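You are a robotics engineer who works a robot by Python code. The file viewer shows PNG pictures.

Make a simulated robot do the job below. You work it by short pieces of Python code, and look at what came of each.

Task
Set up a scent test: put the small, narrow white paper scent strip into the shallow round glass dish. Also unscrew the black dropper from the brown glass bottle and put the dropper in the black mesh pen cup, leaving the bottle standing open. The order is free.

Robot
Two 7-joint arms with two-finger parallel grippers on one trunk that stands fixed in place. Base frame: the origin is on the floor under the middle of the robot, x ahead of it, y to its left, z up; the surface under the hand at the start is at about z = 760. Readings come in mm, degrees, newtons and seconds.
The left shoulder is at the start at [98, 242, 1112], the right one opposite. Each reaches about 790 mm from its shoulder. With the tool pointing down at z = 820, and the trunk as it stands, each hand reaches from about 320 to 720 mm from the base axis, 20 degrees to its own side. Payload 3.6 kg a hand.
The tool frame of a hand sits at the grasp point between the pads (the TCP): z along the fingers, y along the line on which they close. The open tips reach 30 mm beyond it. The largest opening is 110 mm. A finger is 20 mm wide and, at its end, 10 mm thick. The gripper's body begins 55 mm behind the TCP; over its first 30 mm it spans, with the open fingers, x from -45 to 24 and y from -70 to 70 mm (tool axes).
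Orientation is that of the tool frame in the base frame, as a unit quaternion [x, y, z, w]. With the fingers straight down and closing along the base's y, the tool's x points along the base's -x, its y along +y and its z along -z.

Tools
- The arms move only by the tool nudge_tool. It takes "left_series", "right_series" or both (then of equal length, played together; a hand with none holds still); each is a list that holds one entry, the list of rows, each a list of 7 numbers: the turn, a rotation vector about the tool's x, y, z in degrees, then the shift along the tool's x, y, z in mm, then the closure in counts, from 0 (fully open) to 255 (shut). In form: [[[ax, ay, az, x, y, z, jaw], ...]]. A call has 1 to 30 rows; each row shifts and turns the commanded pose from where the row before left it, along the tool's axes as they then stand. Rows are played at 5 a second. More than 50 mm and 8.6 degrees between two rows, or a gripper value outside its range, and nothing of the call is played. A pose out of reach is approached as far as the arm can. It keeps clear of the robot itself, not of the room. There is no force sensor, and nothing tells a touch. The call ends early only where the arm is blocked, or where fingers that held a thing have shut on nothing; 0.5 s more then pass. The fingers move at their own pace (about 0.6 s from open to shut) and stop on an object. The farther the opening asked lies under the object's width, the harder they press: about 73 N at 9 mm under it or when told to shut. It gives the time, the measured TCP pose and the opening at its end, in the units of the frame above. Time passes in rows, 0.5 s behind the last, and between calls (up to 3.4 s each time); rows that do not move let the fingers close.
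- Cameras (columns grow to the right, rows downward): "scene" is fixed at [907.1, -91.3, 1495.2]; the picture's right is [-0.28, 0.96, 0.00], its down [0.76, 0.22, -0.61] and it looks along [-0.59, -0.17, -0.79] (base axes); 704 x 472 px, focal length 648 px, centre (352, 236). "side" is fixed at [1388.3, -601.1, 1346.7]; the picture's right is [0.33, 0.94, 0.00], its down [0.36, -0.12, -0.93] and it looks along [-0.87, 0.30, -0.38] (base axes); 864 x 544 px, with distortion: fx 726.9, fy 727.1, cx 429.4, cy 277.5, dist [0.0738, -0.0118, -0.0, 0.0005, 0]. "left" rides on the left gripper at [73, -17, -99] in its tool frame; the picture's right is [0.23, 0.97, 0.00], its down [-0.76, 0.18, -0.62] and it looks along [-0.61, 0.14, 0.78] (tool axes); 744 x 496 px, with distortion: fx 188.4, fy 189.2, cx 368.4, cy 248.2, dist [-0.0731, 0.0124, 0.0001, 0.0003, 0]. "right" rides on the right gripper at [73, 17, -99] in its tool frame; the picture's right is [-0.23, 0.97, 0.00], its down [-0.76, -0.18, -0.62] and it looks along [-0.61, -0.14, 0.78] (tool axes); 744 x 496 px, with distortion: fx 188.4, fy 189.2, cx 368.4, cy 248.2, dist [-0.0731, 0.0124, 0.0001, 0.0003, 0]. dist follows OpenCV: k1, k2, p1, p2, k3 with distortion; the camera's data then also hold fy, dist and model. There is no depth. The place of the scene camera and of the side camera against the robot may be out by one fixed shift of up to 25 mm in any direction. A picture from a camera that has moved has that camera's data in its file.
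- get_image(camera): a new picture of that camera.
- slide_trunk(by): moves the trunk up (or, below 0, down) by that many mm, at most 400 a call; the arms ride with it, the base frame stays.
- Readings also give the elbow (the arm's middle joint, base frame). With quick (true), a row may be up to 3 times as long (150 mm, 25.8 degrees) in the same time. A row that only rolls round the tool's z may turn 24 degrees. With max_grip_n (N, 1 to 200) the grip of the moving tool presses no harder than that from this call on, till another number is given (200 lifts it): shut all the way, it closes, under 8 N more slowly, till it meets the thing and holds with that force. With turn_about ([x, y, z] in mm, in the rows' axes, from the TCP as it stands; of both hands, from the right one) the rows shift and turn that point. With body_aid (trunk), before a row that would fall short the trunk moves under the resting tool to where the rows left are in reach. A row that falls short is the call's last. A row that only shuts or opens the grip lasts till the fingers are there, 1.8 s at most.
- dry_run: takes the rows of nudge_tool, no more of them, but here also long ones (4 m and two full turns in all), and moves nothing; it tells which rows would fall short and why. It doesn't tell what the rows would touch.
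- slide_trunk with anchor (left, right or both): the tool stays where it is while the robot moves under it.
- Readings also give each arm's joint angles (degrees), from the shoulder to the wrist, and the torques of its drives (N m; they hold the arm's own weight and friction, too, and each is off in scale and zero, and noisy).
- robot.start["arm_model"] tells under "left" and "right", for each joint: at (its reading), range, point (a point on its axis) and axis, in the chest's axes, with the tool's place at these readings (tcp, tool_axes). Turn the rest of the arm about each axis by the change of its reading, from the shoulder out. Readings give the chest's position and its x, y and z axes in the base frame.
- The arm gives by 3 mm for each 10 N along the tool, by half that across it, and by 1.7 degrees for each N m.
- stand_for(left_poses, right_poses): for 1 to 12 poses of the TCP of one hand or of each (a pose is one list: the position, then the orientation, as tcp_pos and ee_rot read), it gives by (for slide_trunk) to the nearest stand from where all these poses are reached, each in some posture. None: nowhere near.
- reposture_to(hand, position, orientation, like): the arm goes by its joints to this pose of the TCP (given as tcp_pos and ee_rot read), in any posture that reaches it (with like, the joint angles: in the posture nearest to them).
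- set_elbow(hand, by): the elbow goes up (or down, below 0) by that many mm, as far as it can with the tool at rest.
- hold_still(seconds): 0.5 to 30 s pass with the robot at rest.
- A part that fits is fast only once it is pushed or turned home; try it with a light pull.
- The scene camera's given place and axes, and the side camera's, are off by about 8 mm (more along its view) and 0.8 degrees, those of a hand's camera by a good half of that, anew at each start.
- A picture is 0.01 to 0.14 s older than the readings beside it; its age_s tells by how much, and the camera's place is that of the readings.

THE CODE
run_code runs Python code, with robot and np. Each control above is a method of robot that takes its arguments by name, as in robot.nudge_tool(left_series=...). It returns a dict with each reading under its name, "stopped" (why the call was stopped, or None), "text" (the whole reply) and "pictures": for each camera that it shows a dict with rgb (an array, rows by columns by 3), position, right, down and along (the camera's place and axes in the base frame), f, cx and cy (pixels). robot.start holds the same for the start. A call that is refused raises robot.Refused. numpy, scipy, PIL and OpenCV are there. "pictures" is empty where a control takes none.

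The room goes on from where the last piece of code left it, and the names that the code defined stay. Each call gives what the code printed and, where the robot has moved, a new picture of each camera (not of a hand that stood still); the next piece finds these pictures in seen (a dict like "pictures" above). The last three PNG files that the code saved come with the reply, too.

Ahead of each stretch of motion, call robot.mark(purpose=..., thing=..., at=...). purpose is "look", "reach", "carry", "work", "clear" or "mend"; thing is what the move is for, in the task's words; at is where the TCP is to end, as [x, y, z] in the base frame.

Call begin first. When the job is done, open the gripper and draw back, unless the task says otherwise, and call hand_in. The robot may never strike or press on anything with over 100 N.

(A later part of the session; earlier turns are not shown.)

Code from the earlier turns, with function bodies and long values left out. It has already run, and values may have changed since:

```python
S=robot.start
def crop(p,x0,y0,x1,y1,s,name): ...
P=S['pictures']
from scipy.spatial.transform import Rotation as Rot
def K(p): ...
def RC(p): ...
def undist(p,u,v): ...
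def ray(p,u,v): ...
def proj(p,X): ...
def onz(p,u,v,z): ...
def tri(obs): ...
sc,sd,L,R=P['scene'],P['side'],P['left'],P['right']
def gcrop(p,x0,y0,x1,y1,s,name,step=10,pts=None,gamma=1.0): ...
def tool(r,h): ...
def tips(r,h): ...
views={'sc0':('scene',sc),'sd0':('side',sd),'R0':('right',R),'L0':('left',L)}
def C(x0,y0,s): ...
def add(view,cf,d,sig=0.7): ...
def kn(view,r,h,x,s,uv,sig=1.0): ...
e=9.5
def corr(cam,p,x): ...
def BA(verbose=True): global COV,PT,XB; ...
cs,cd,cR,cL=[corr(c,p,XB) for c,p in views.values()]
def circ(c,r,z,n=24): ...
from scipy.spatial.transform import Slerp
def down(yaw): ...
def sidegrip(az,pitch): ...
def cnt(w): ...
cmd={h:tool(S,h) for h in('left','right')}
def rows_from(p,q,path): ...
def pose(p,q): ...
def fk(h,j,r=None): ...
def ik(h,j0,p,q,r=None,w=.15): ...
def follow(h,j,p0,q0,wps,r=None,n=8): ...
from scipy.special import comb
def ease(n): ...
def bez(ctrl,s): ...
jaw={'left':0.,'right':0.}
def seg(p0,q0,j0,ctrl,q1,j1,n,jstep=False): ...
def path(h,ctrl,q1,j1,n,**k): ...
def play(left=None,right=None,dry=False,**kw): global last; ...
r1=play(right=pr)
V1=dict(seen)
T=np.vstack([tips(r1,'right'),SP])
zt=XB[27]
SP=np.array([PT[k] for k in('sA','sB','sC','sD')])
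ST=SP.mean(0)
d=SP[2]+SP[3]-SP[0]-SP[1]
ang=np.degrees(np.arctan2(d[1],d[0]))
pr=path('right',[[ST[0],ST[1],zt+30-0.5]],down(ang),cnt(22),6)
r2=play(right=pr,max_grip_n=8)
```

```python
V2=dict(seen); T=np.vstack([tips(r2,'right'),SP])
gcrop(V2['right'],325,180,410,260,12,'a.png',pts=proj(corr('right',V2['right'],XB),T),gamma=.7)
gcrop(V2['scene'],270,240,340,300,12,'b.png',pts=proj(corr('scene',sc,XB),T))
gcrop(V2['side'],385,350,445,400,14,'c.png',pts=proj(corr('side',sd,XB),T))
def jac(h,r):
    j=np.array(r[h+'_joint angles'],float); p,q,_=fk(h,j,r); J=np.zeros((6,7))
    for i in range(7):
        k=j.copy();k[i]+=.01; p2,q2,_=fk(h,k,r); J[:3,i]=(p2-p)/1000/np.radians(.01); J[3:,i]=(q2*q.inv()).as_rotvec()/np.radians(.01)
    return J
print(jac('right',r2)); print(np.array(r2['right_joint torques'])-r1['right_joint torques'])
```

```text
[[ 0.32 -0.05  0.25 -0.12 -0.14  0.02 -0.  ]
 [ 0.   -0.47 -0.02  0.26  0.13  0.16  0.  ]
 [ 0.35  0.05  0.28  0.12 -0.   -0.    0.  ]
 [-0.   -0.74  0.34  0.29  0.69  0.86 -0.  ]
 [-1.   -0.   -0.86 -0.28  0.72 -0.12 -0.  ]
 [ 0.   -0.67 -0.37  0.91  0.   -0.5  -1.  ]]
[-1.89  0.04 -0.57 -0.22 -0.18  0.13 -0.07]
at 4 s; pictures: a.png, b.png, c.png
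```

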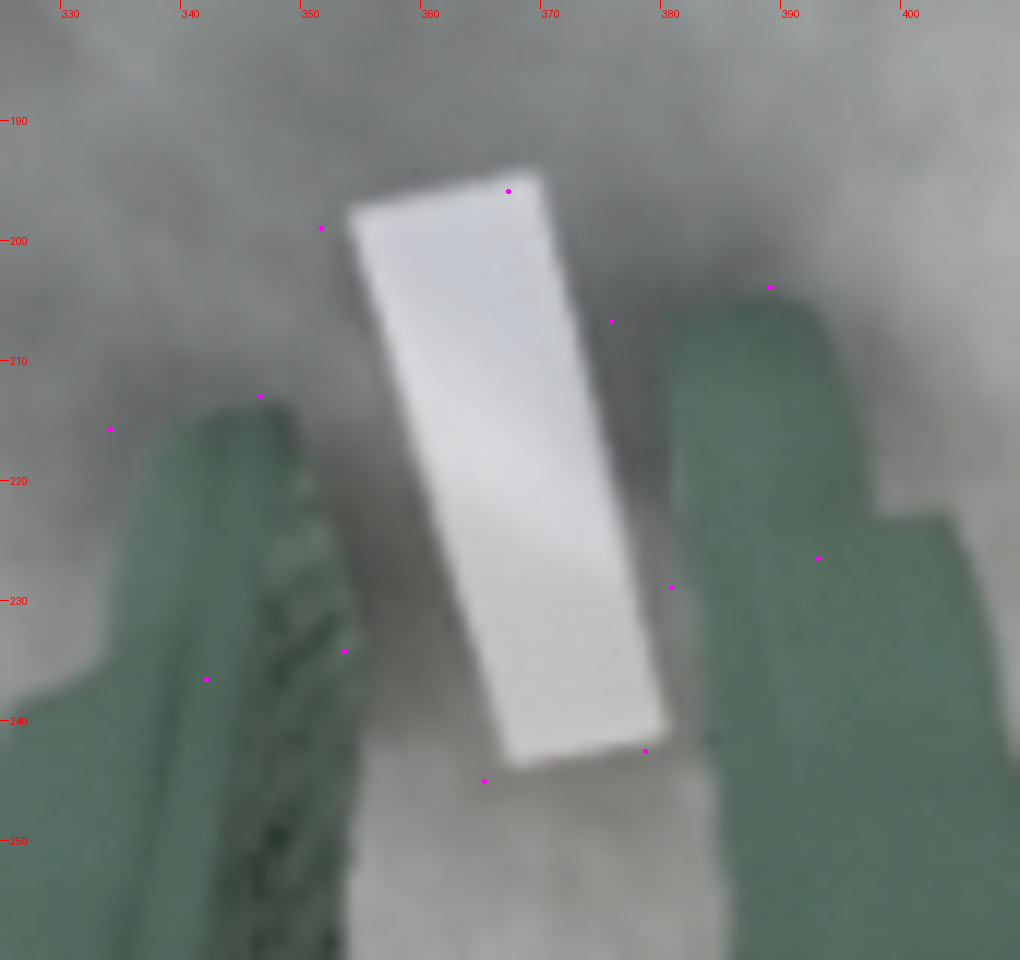

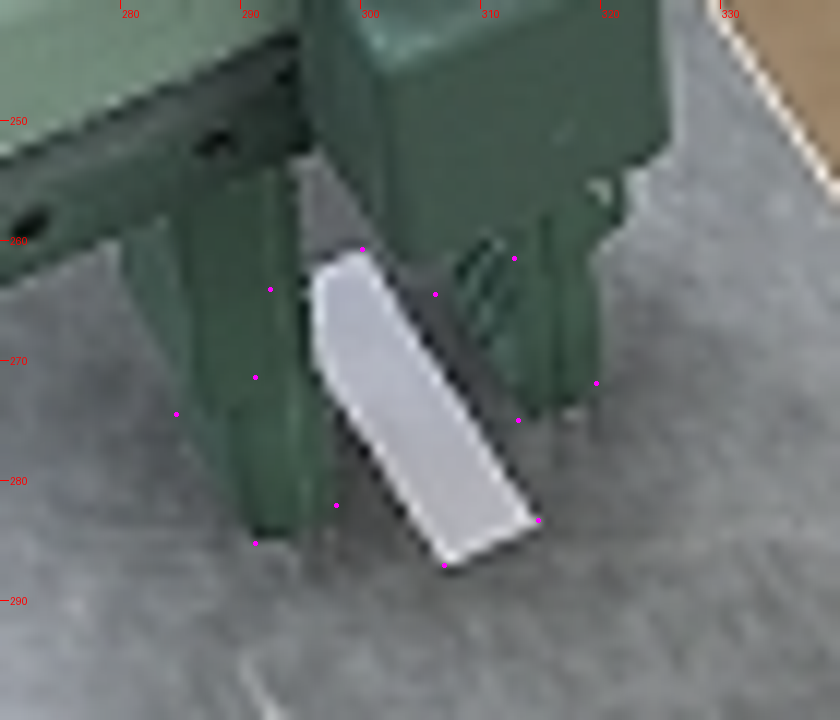

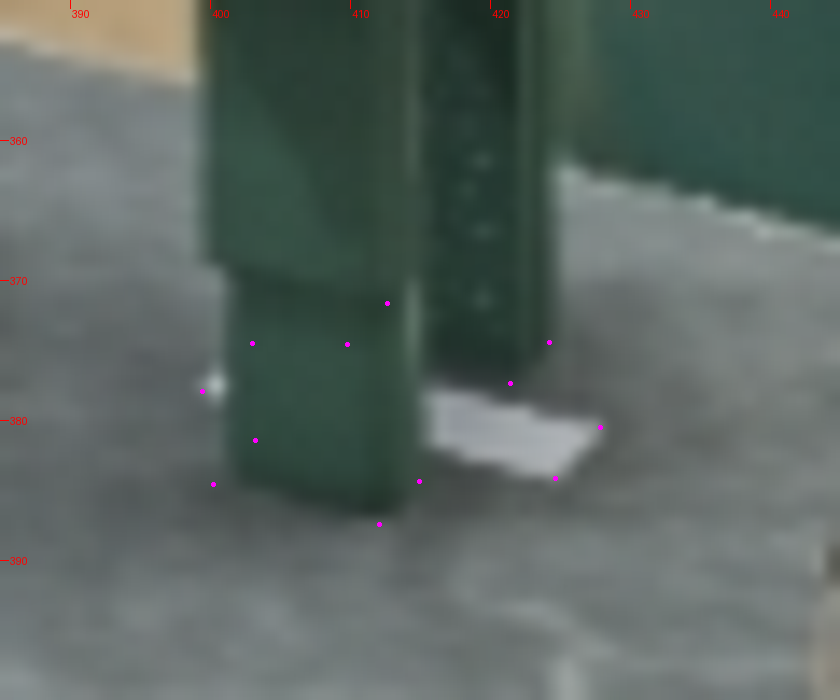

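```python
for r,p in((S,R),(r1,V1['right']),(r1,r1['pictures'].get('right')),(r2,V2['right']),(r2,r2['pictures'].get('right'))):
    if p is None: continue
    t,q=tool(r,'right'); print(t,p['position'],q.inv().apply(p['position']-t),(q.inv()*Rot.from_matrix(RC(p))).as_euler('ZYX',degrees=True),p['age_s'])
g=robot.get_image(camera='right'); print(g['text'],g['pictures']['right']['position'])
```

```text
[ 404.  -405.  1055.2] [ 331.2 -387.8 1154.2] [ 72.77  17.15 -99.03] [103.23   0.04 -38.54] 0.041
[ 450.3 -306.5  821. ] [ 387.4 -347.9  919.4] [ 73.1   17.27 -98.55] [103.16  -0.1  -38.53] 0.021
[ 449.6 -308.8  789.7] [ 385.4 -347.8  888.6] [ 72.56  19.42 -98.9 ] [103.09   0.02 -38.54] 0.046
taken [ 385.4 -347.8  888.6]
at 4 s; pictures: none, as the robot has not moved
```

```python
CO={'right':np.array([72.9,17.1,-98.9]),'left':np.array([72.9,-17.1,-98.9])}
CR={h:tool(S,h)[1].inv()*Rot.from_matrix(RC(P[h])) for h in CO}
def camtcp(h,p=None):
    p=p or seen[h]; q=Rot.from_matrix(RC(p))*CR[h].inv(); return p['position']-q.apply(CO[h]),q
print(camtcp('right',V1['right'])[0],camtcp('right',V2['right'])[0])
r3=play(right=[(*cmd['right'],255)],max_grip_n=10)
```

```text
[ 450.12 -306.66  820.64] [ 448.07 -306.81  789.71]
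t 5.3 stopped None
right [ 449.4 -308.3  789.7] err [-0.4  -1.5   0.98] [-0.11 -0.04 -0.38] w 12.2 
  j [55.0, 59.5, -56.2, 112.8, 101.6, -109.9, 36.0] 
  tq [10.17, 6.34, 5.97, 1.36, -0.25, -0.05, 0.12] elbow [232.9, -498.6, 993.0] chest [79.5, -0.2, 1116.5]
at 5 s; pictures: scene, right, side
```

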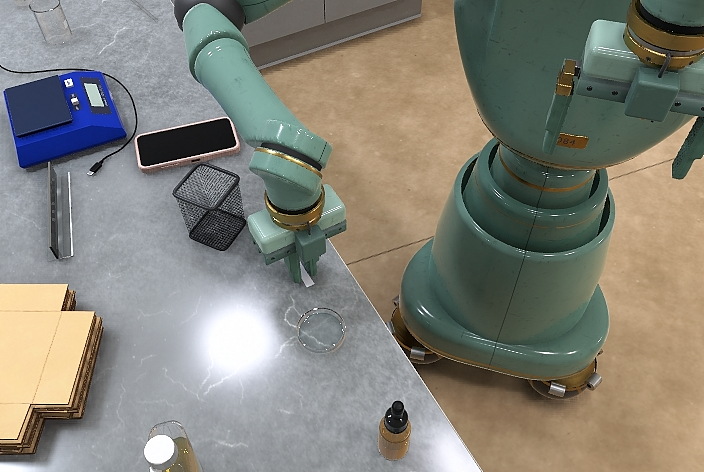

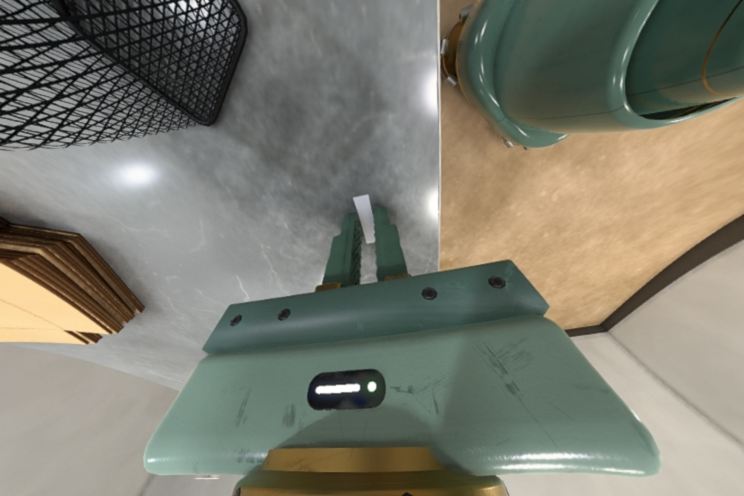

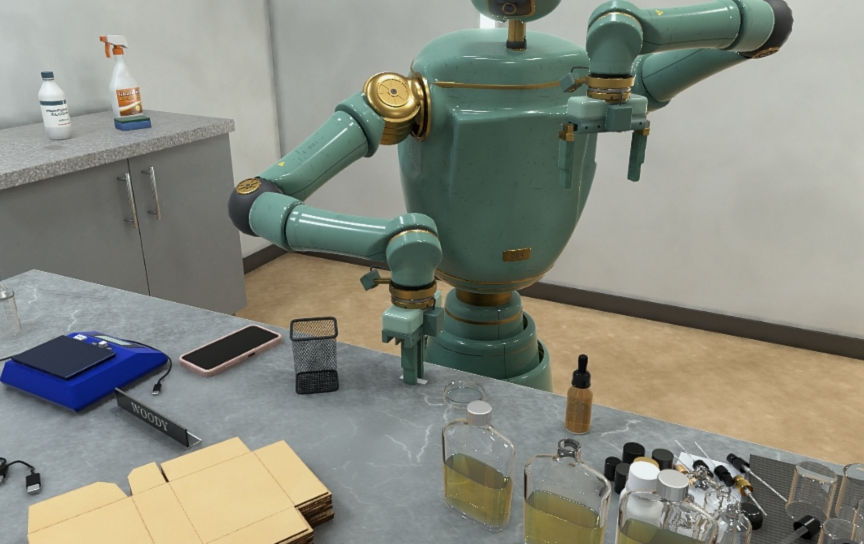

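```python
cs,cd=corr('scene',sc,XB),corr('side',sd,XB)
D=onz(cs,285+433/12,295+405/12,771.5)[:2]; print(D, camtcp('right')[0])
robot.mark(purpose='carry',thing='white paper scent strip',at=[float(D[0]),float(D[1]),793.])
p0=cmd['right'][0]
pr=path('right',[p0+[0,0,6]],cmd['right'][1],255,1)
pr+=seg(*pr[-1],[p0+[0,0,45],[*D,845],[*D,812]],cmd['right'][1],255,8)
r4=play(right=pr)
```

```text
[ 529.68 -255.38] [ 447.6  -305.69  789.94]
t 8.2 stopped None
right [ 529.1 -257.9  812. ] err [-0.58 -2.52  0.  ] [-0.21 -0.09 -0.38] w 12.0 
  j [67.1, 43.9, -59.7, 96.4, 105.7, -118.6, 38.6] 
  tq [14.12, 3.99, 6.68, 2.21, 0.07, -0.05, 0.12] elbow [304.4, -439.9, 984.3] chest [80.0, -0.4, 1116.4]
at 8 s; pictures: scene, right, side
```

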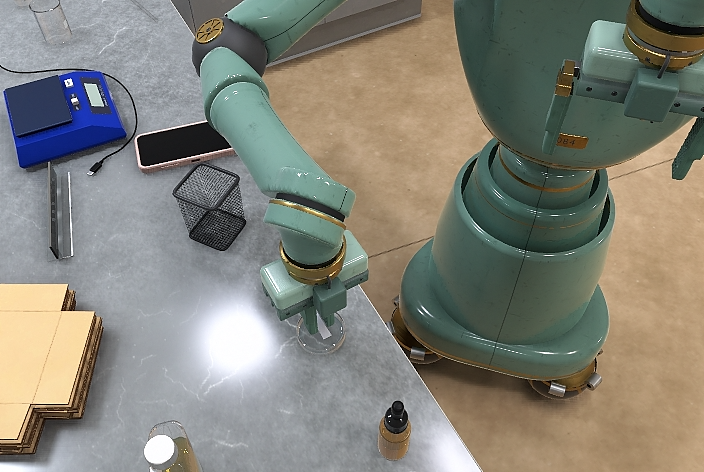

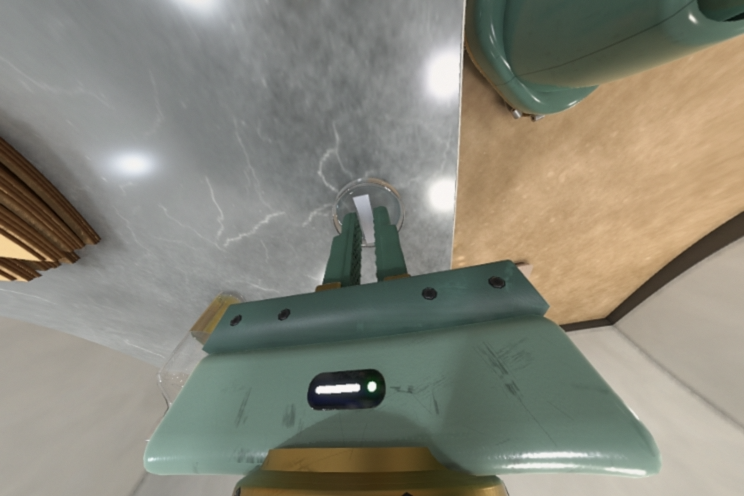

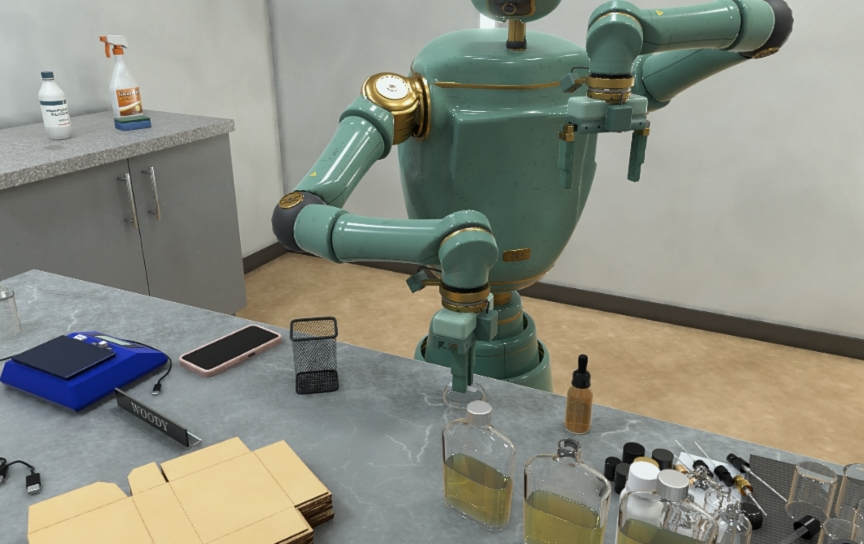

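```python
V4=dict(seen); print(camtcp('right')[0])
T=np.vstack([tips(r4,'right'),circ(D,30,771.5)])
gcrop(V4['right'],315,165,425,265,9,'a.png',pts=proj(corr('right',V4['right'],XB),T),gamma=.8)
gcrop(V4['scene'],285,295,360,365,12,'b.png',pts=proj(cs,T))
```

```text
[ 529.18 -256.75  813.1 ]
at 8 s; pictures: a.png, b.png
```

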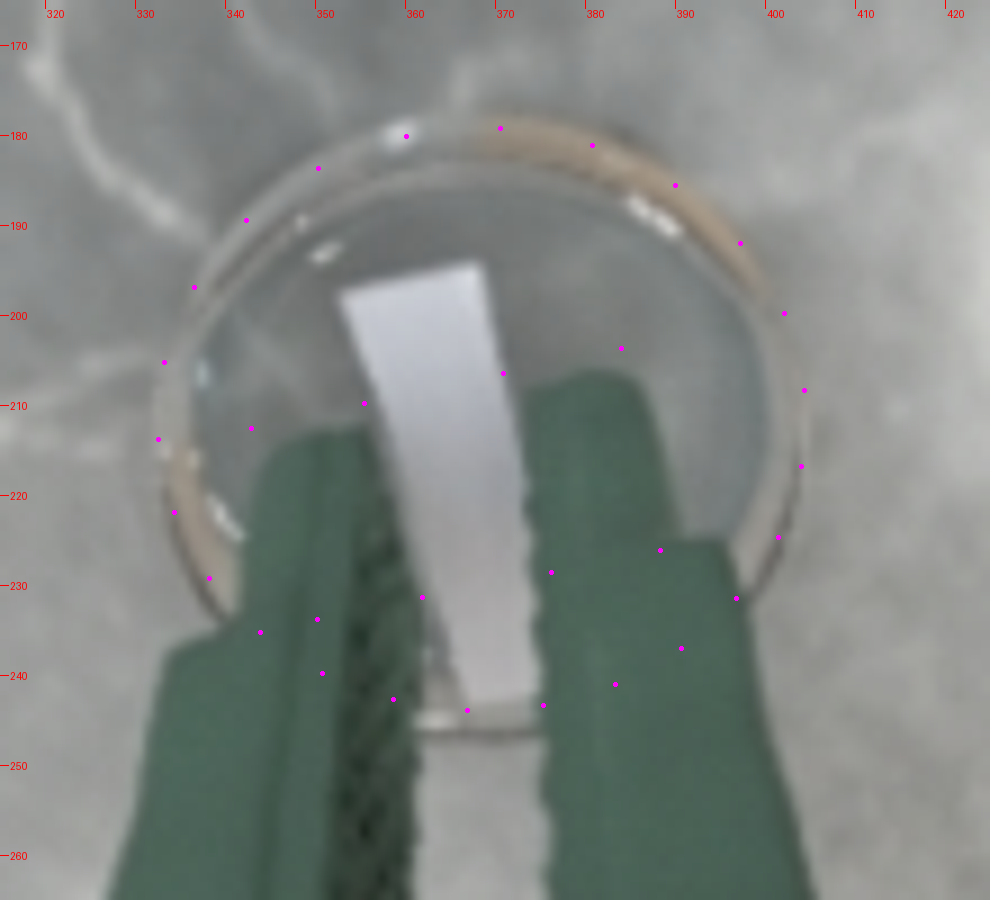

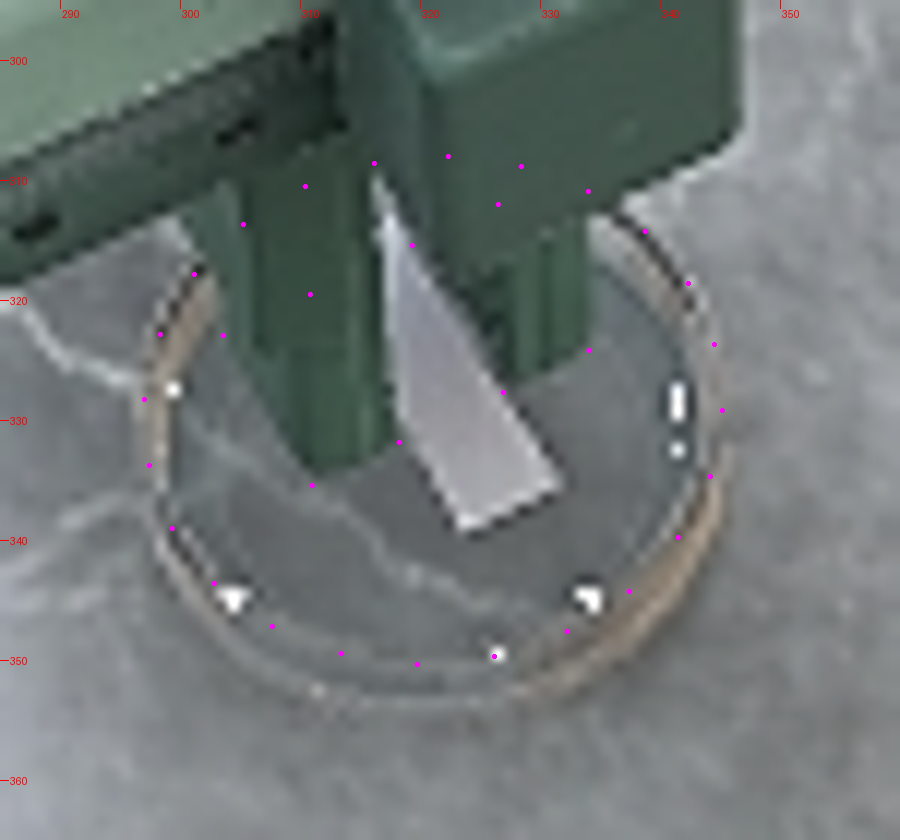

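```python
pr=path('right',[[D[0],D[1]+1,792.3]],cmd['right'][1],255,4)
r5=play(right=pr)
robot.mark(purpose='clear',thing='white paper scent strip',at=[float(D[0]),float(D[1]),793.])
r6=play(right=[(*cmd['right'],cnt(21))])
```

```text
t 9.3 stopped None
right [ 528.4 -256.8  792.8] err [-1.28 -2.42  0.5 ] [-0.17 -0.2  -0.38] w 11.9 
  j [64.9, 43.1, -59.5, 95.0, 102.3, -116.0, 36.4] 
  tq [11.75, 2.08, 4.85, 2.21, 0.33, 0.23, 0.15] elbow [299.6, -437.1, 974.7] chest [79.7, -0.4, 1116.6]
t 10.2 stopped None
right [ 528.1 -256.3  792.8] err [-1.58 -1.92  0.5 ] [-0.17 -0.2  -0.38] w 20.8 
  j [64.9, 43.1, -59.5, 95.0, 102.3, -116.0, 36.5] 
  tq [11.43, 3.19, 4.87, 1.82, 0.16, 0.16, 0.05] elbow [299.6, -437.1, 974.7] chest [79.7, -0.3, 1116.5]
at 10 s; pictures: scene, right, side
```

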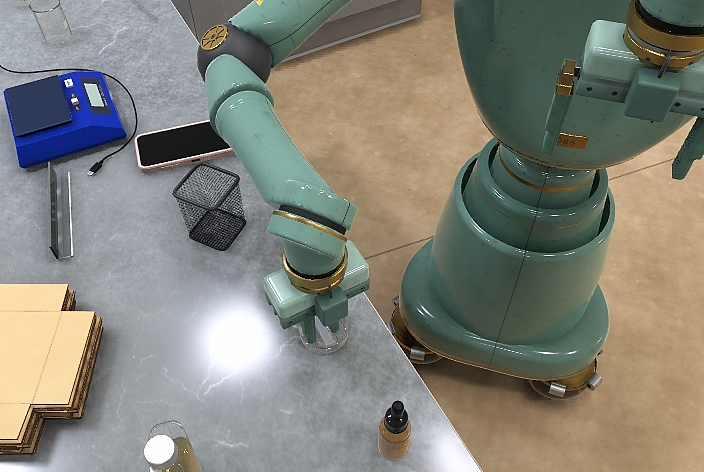

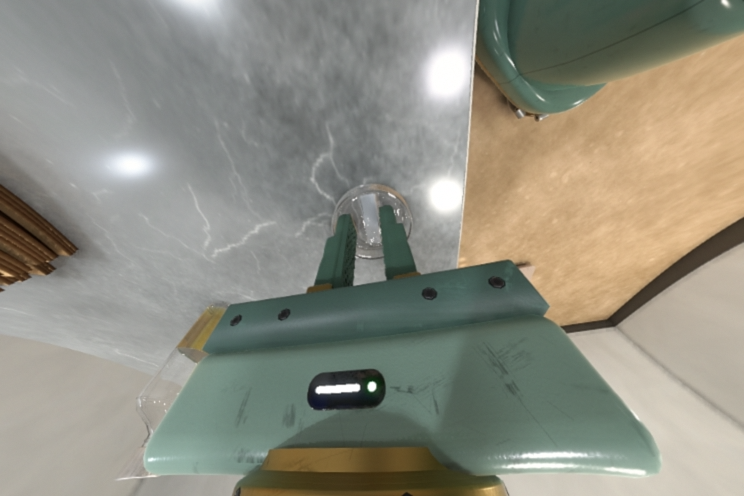

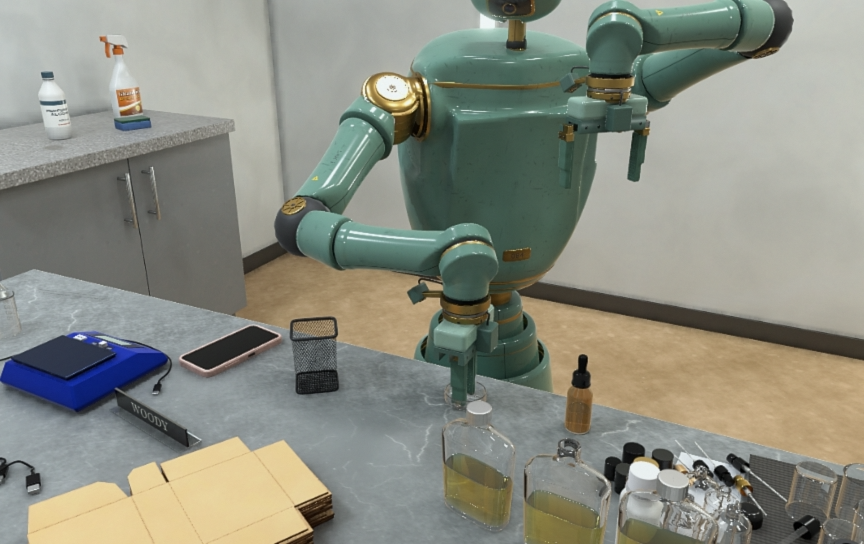

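```python
V6=dict(seen); print(camtcp('right')[0])
T=np.vstack([circ(D,30,771.5)])
gcrop(V6['right'],315,170,425,270,9,'a.png',pts=proj(corr('right',V6['right'],XB),T),gamma=.8)
gcrop(V6['scene'],285,295,360,365,12,'b.png',pts=proj(cs,T))
gcrop(V6['side'],430,360,505,420,12,'c.png',pts=proj(cd,T))
```

```text
[ 529.45 -255.24  794.14]
at 10 s; pictures: a.png, b.png, c.png
```

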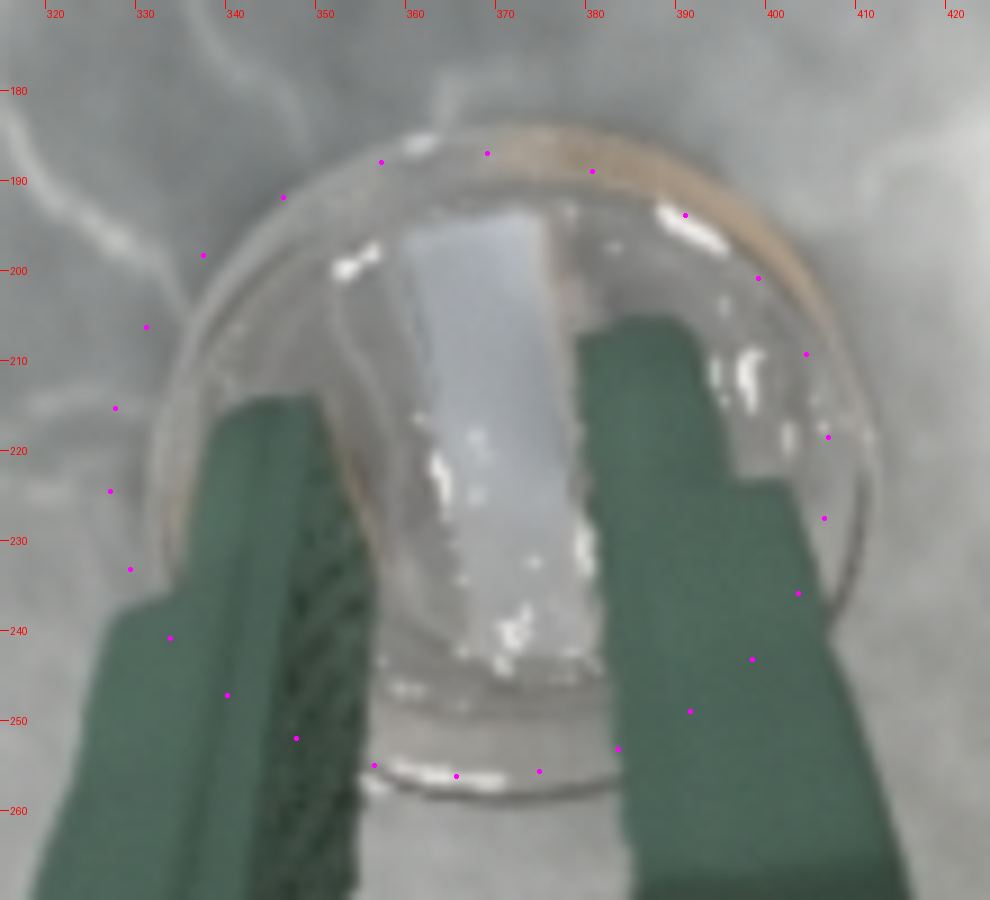

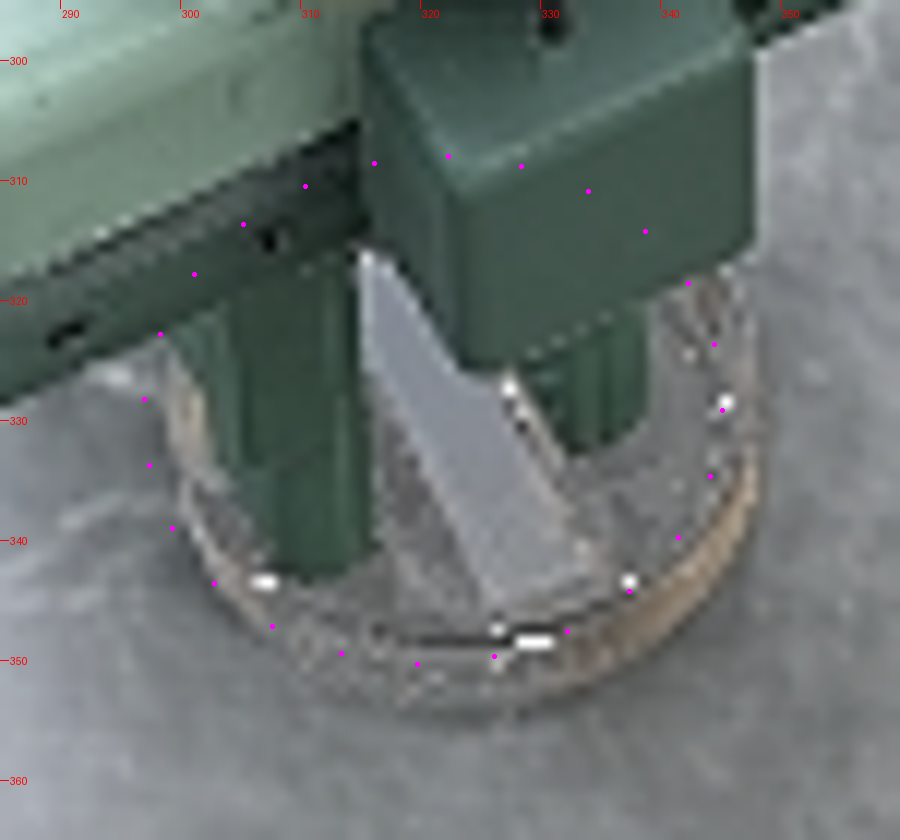

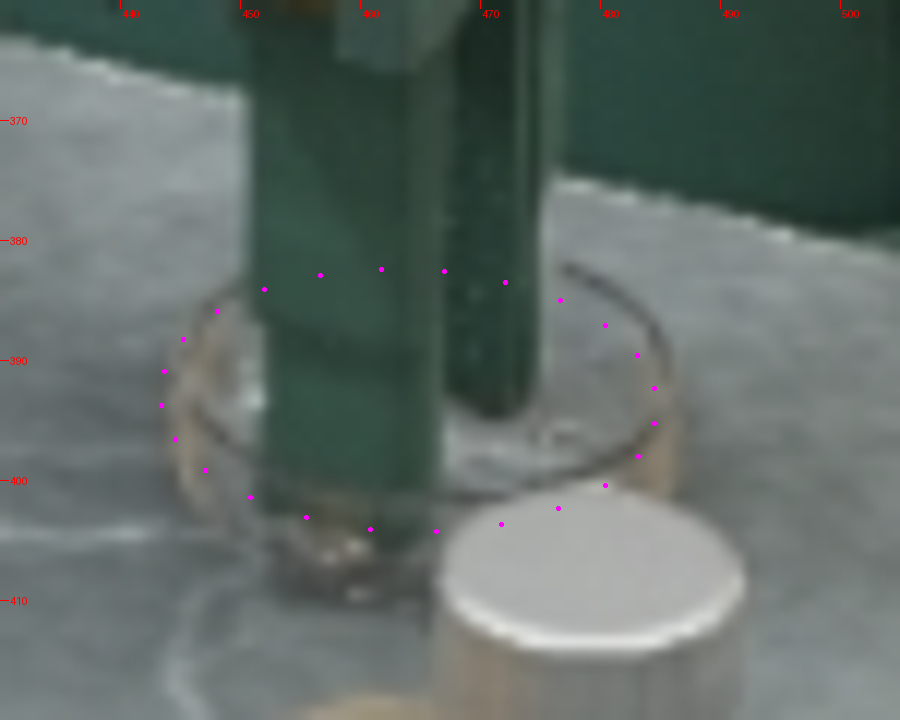

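```python
B=PT['bulb'][:2].copy(); print(B)
robot.mark(purpose='clear',thing='shallow round glass dish',at=[float(D[0]),float(D[1]),825.])
p0=cmd['right'][0]
r7=play(right=[(p0+[0,0,z],cmd['right'][1],jaw['right']) for z in (4,11,21,33)])
qL=sidegrip(-55,12); gL=np.array([*B,797.]); zL=qL.apply([0,0,1])
pl=path('left',[gL-190*zL+[0,0,30],gL-75*zL],qL,cnt(65),19)
pr=path('right',[[D[0]+10,D[1]+10,930],[B[0]-25,B[1]-25,935],[*B,920]],down(-80),cnt(45),19)
print(play(left=pl,right=pr,dry=True))
print(play(left=pl+[(gL-12*zL,qL,100)]*7,right=pr+[(np.array([*B,859]),down(y),150) for y in(-80,0,90,180,240)]+[(np.array([*B,945]),down(240),150)],dry=True))
```

```text
[ 641.99 -133.72]
t 13.0 stopped None
right [ 528.8 -256.5  826.6] err [-0.88 -2.12  1.3 ] [-0.21 -0.09 -0.38] w 20.9 
  j [69.2, 44.3, -60.6, 97.2, 108.1, -119.9, 40.4] 
  tq [14.46, 3.15, 7.16, 1.82, 0.14, -0.09, 0.02] elbow [306.1, -443.3, 990.8] chest [80.0, -0.4, 1116.4]
every row is in reach
every row is in reach
at 13 s; pictures: scene, right, side
```

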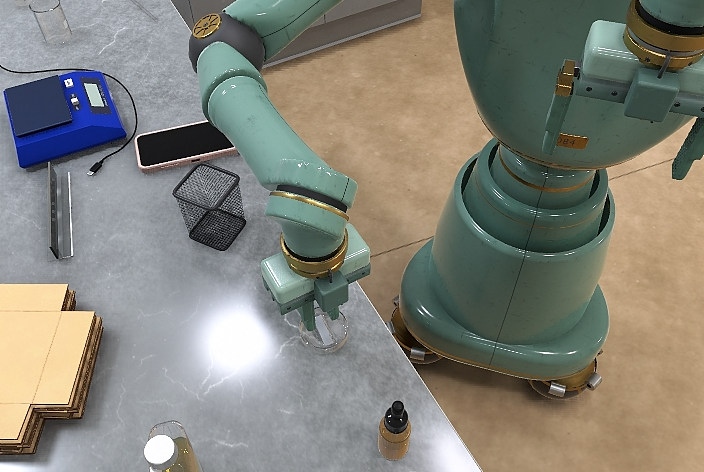

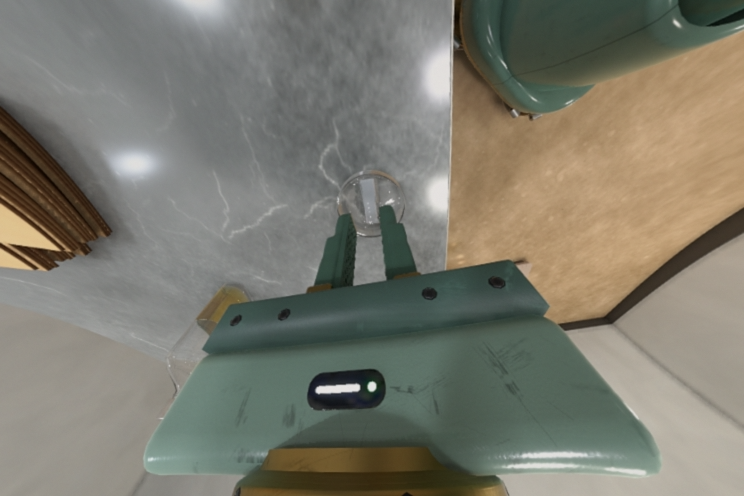

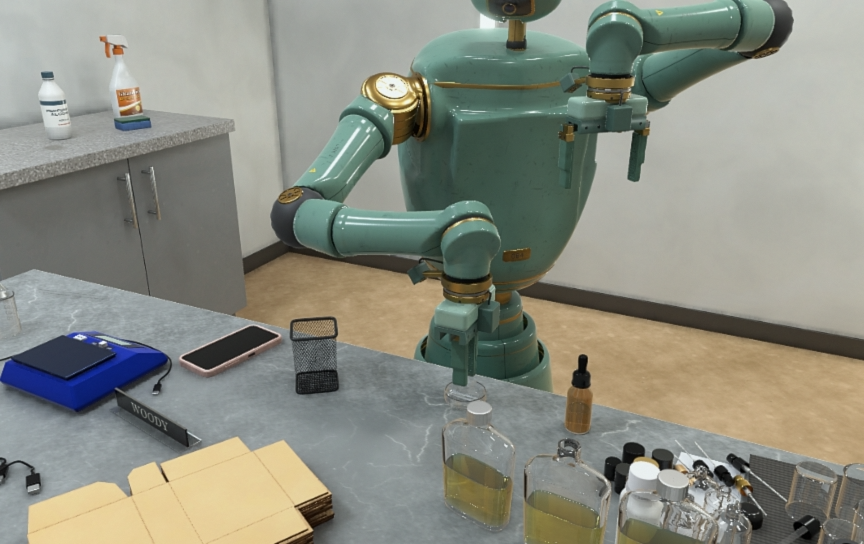

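```python
print(camtcp('right')[0])
cmd['right']=(cmd['right'][0]+[-0.7,-1.6,1.2],Rot.from_rotvec([-.18,-.1,-.3],degrees=True)*cmd['right'][1])
pr=path('right',[[D[0]+10,D[1]+10,930],[B[0]-25,B[1]-25,935],[*B,918]],down(-80),cnt(45),19)
print(max(np.linalg.norm(r[:3]) for r in rows_from(*cmd['right'],pr)))
robot.mark(purpose='reach',thing='brown glass bottle and its black dropper',at=[float(v) for v in gL-12*zL])
r8=play(left=pl,right=pr); print([l for l in r8['text'].split('\n') if 'allow' in l])
```

```text
[ 528.14 -254.91  826.15]
7.867373294747103
t 17.9 stopped None
left [597.8 -74.3 814.4] err [-2.11 -0.67  1.81] [-0.14 -0.02 -0.16] w 65.0 
  j [48.7, 13.1, -57.3, 80.0, 60.7, -16.3, 163.6] 
  tq [12.01, -2.48, 5.01, 7.45, 0.06, 0.83, 0.13] elbow [294.1, 287.0, 872.3] chest [80.1, -0.3, 1116.4]
right [ 642.4 -134.7  916.6] err [ 0.41 -0.98 -1.4 ] [ 0.05  0.41 -0.02] w 44.8 
  j [99.2, 16.0, -84.0, 56.9, 122.0, -113.3, 157.8] 
  tq [18.66, 0.41, 5.9, 0.3, 0.04, -0.01, 0.09] elbow [407.4, -300.2, 1097.9] chest [80.1, -0.3, 1116.4]
["left joints allow a turn about the tool's z of: [360.0, -40.0]", "right joints allow a turn about the tool's z of: [20.0, -340.0]"]
at 18 s; pictures: scene, right, left, side
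```

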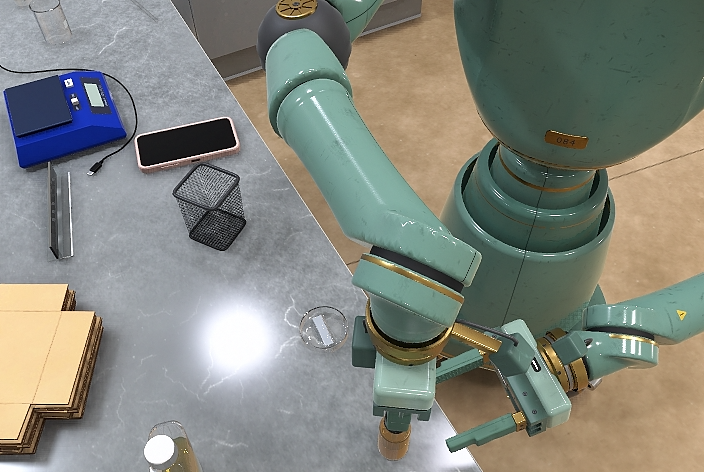

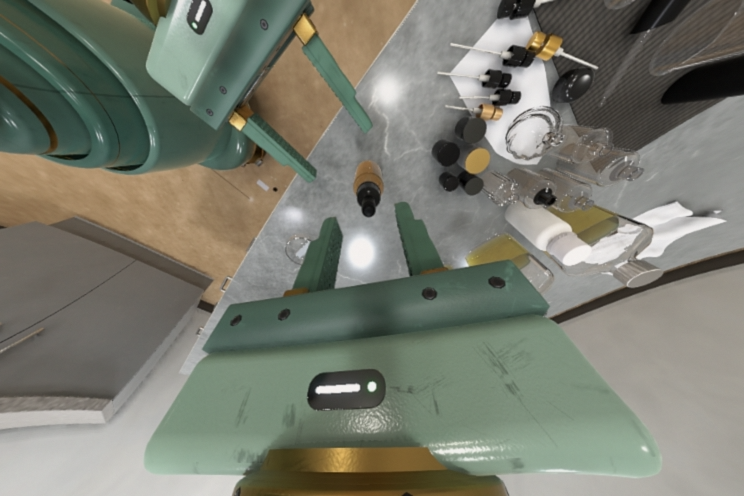

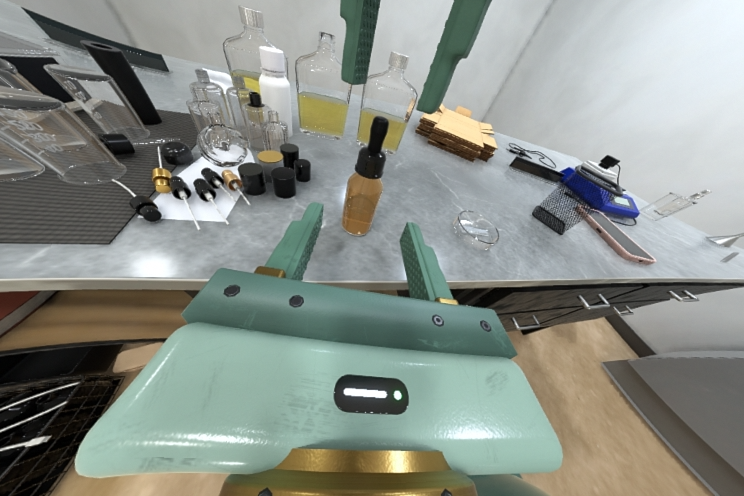

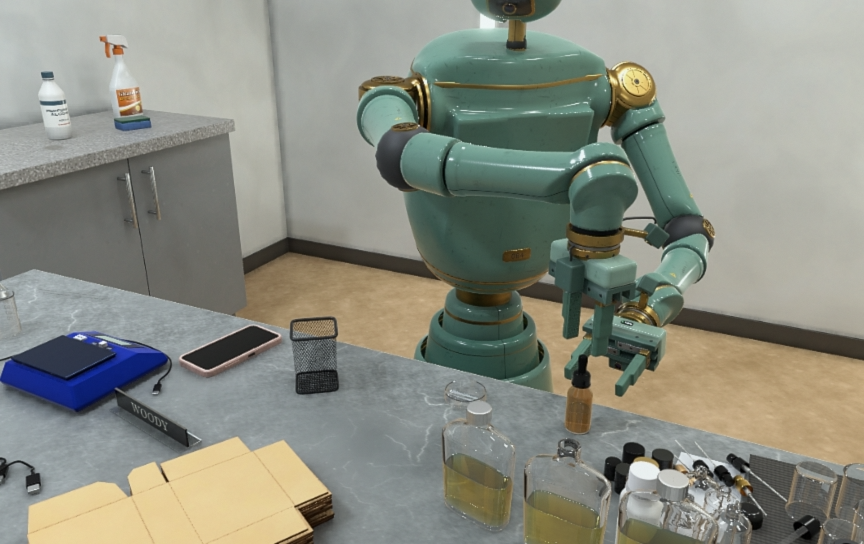

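```python
V8=dict(seen); print(camtcp('right')[0],camtcp('left')[0],cmd['left'][0])
def bot(B,dz=0): return np.vstack([circ(B,16.5,zt,16),circ(B,16.5,813,16),circ(B,12,826+dz,16),circ(B,11.3,842+dz,16),[[*B,865+dz]]])
T=np.vstack([bot(B),tips(r8,'left'),tips(r8,'right')])
gcrop(V8['right'],295,110,425,240,8,'a.png',pts=proj(corr('right',V8['right'],XB),T),gamma=.7)
gcrop(V8['left'],300,70,450,250,6,'b.png',pts=proj(corr('left',V8['left'],XB),T),gamma=.7)
gcrop(V8['side'],540,200,700,440,5,'c.png',pts=proj(cd,T))
```

```text
[ 641.8  -133.    915.98] [598.08 -73.28 814.64] [599.91 -73.63 812.59]
at 18 s; pictures: a.png, b.png, c.png
```

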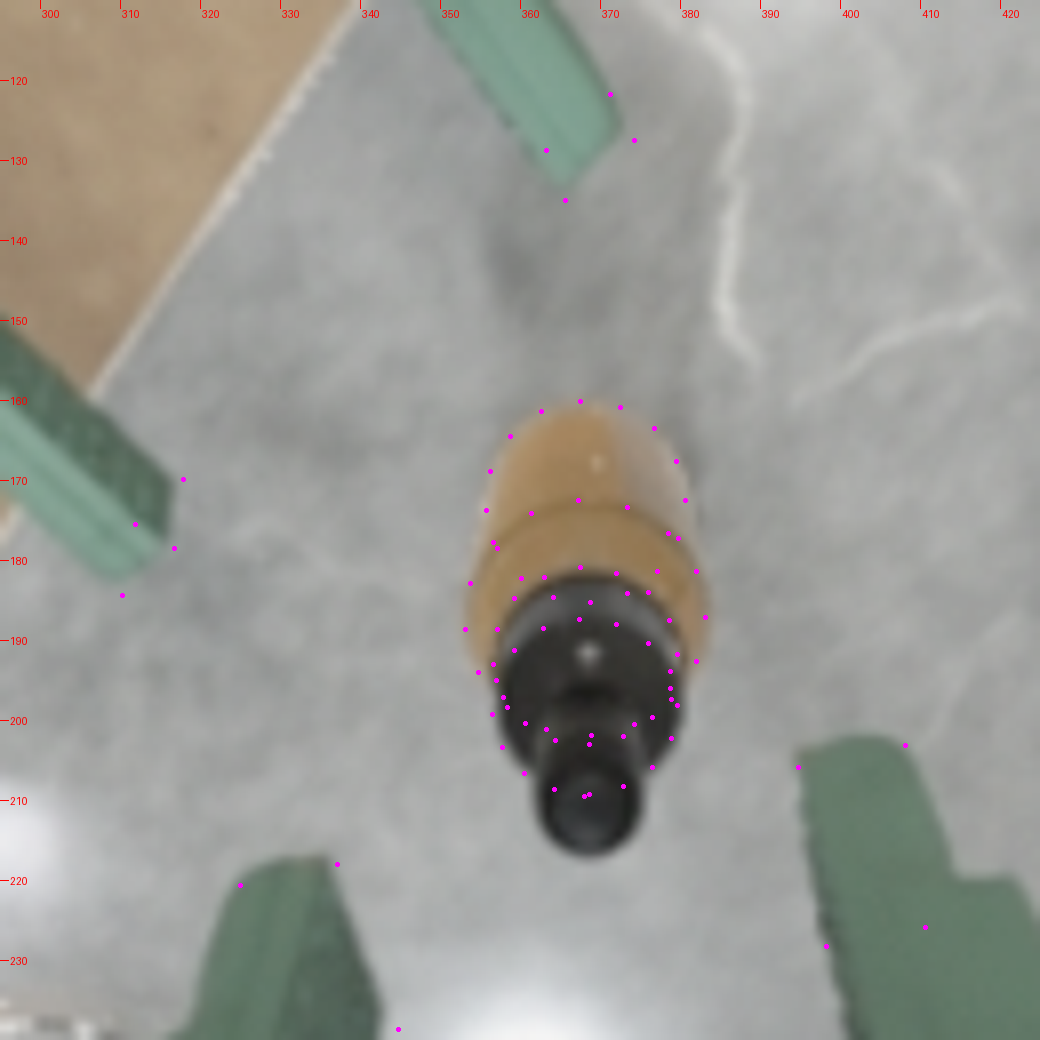

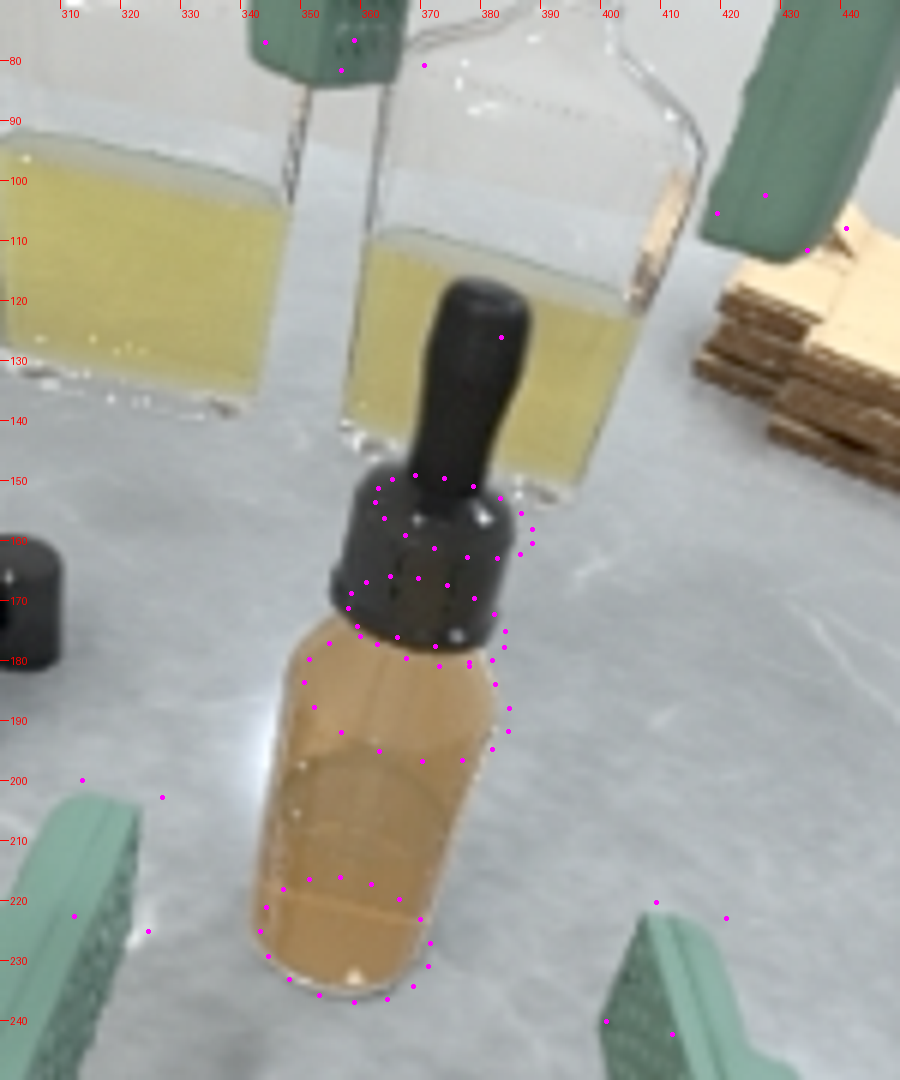

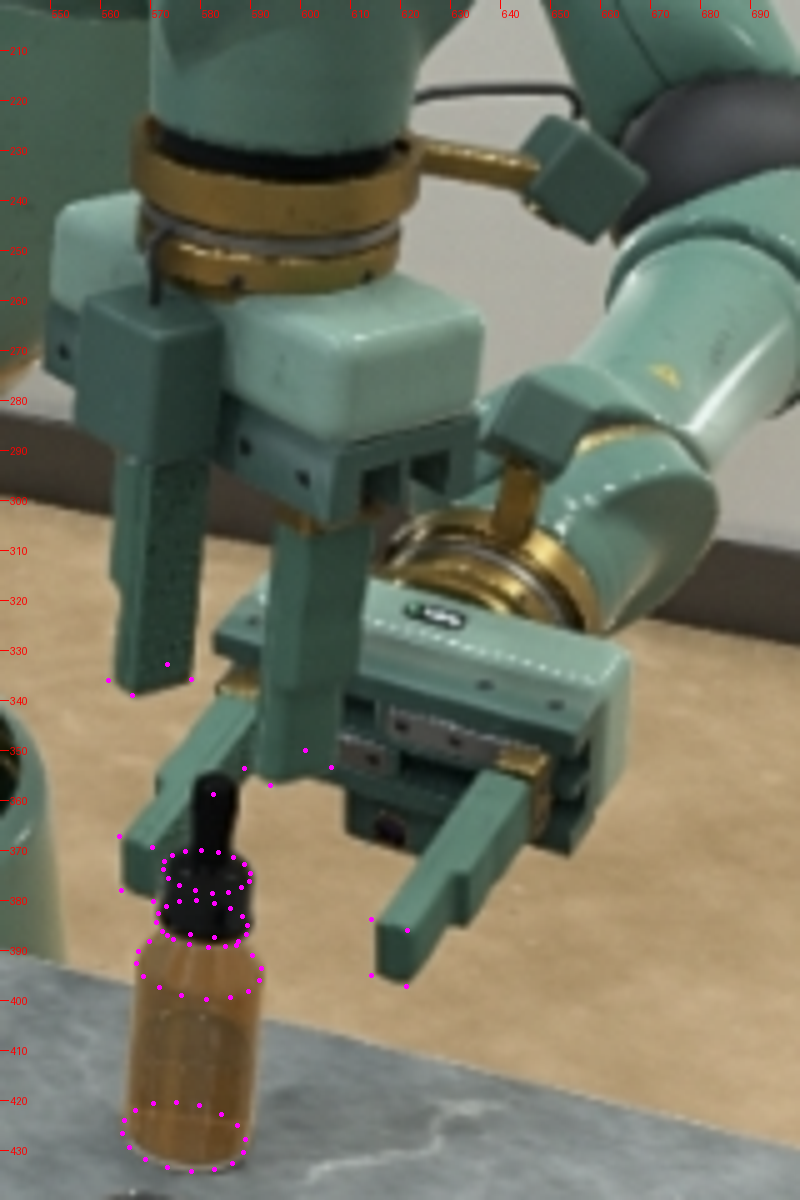

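```python
B=np.array([642.4,-133.4]); gL=np.array([*B,797.])
cmd['left']=(cmd['left'][0]+[-1.7,0,1.8],cmd['left'][1])
cmd['right']=(cmd['right'][0]+[0,0.2,-1.3],Rot.from_rotvec([0,.25,0],degrees=True)*cmd['right'][1])
pl=path('left',[gL-12*zL],qL,cnt(50),6)
pr=path('right',[[*B,861]],down(-80),cnt(36),6)
r9=play(left=pl,right=pr)
r10=play(left=[(*cmd['left'],255)],max_grip_n=55)
```

```text
t 19.6 stopped None
left [ 635.9 -124.5  798.9] err [ 0.23 -0.72 -0.59] [-0.26 -0.05 -0.2 ] w 50.4 
  j [54.2, 0.2, -57.0, 58.0, 92.7, -13.6, 126.9] 
  tq [14.14, -4.09, 4.13, 7.17, 0.16, 0.52, 0.13] elbow [316.6, 219.3, 890.3] chest [80.2, -0.3, 1116.3]
right [ 642.3 -134.5  860. ] err [-0.1 -1.1 -1. ] [ 0.13  0.34 -0.02] w 35.9 
  j [93.7, 15.2, -84.3, 55.1, 115.1, -106.6, 153.4] 
  tq [18.98, 1.0, 6.02, 0.75, 0.07, 0.09, 0.09] elbow [400.9, -295.1, 1067.3] chest [80.2, -0.3, 1116.3]
t 20.6 stopped None
left [ 635.6 -125.6  799.9] err [-0.07 -1.82  0.41] [-0.25  0.15 -0.33] w 32.3 
  j [54.4, 0.3, -57.1, 58.0, 92.4, -13.6, 127.5] 
  tq [11.72, -2.96, 3.69, 6.84, 0.19, 0.3, 0.06] elbow [317.5, 218.3, 889.3] chest [80.1, -0.3, 1116.4]
at 21 s; pictures: scene, right, left, side
```

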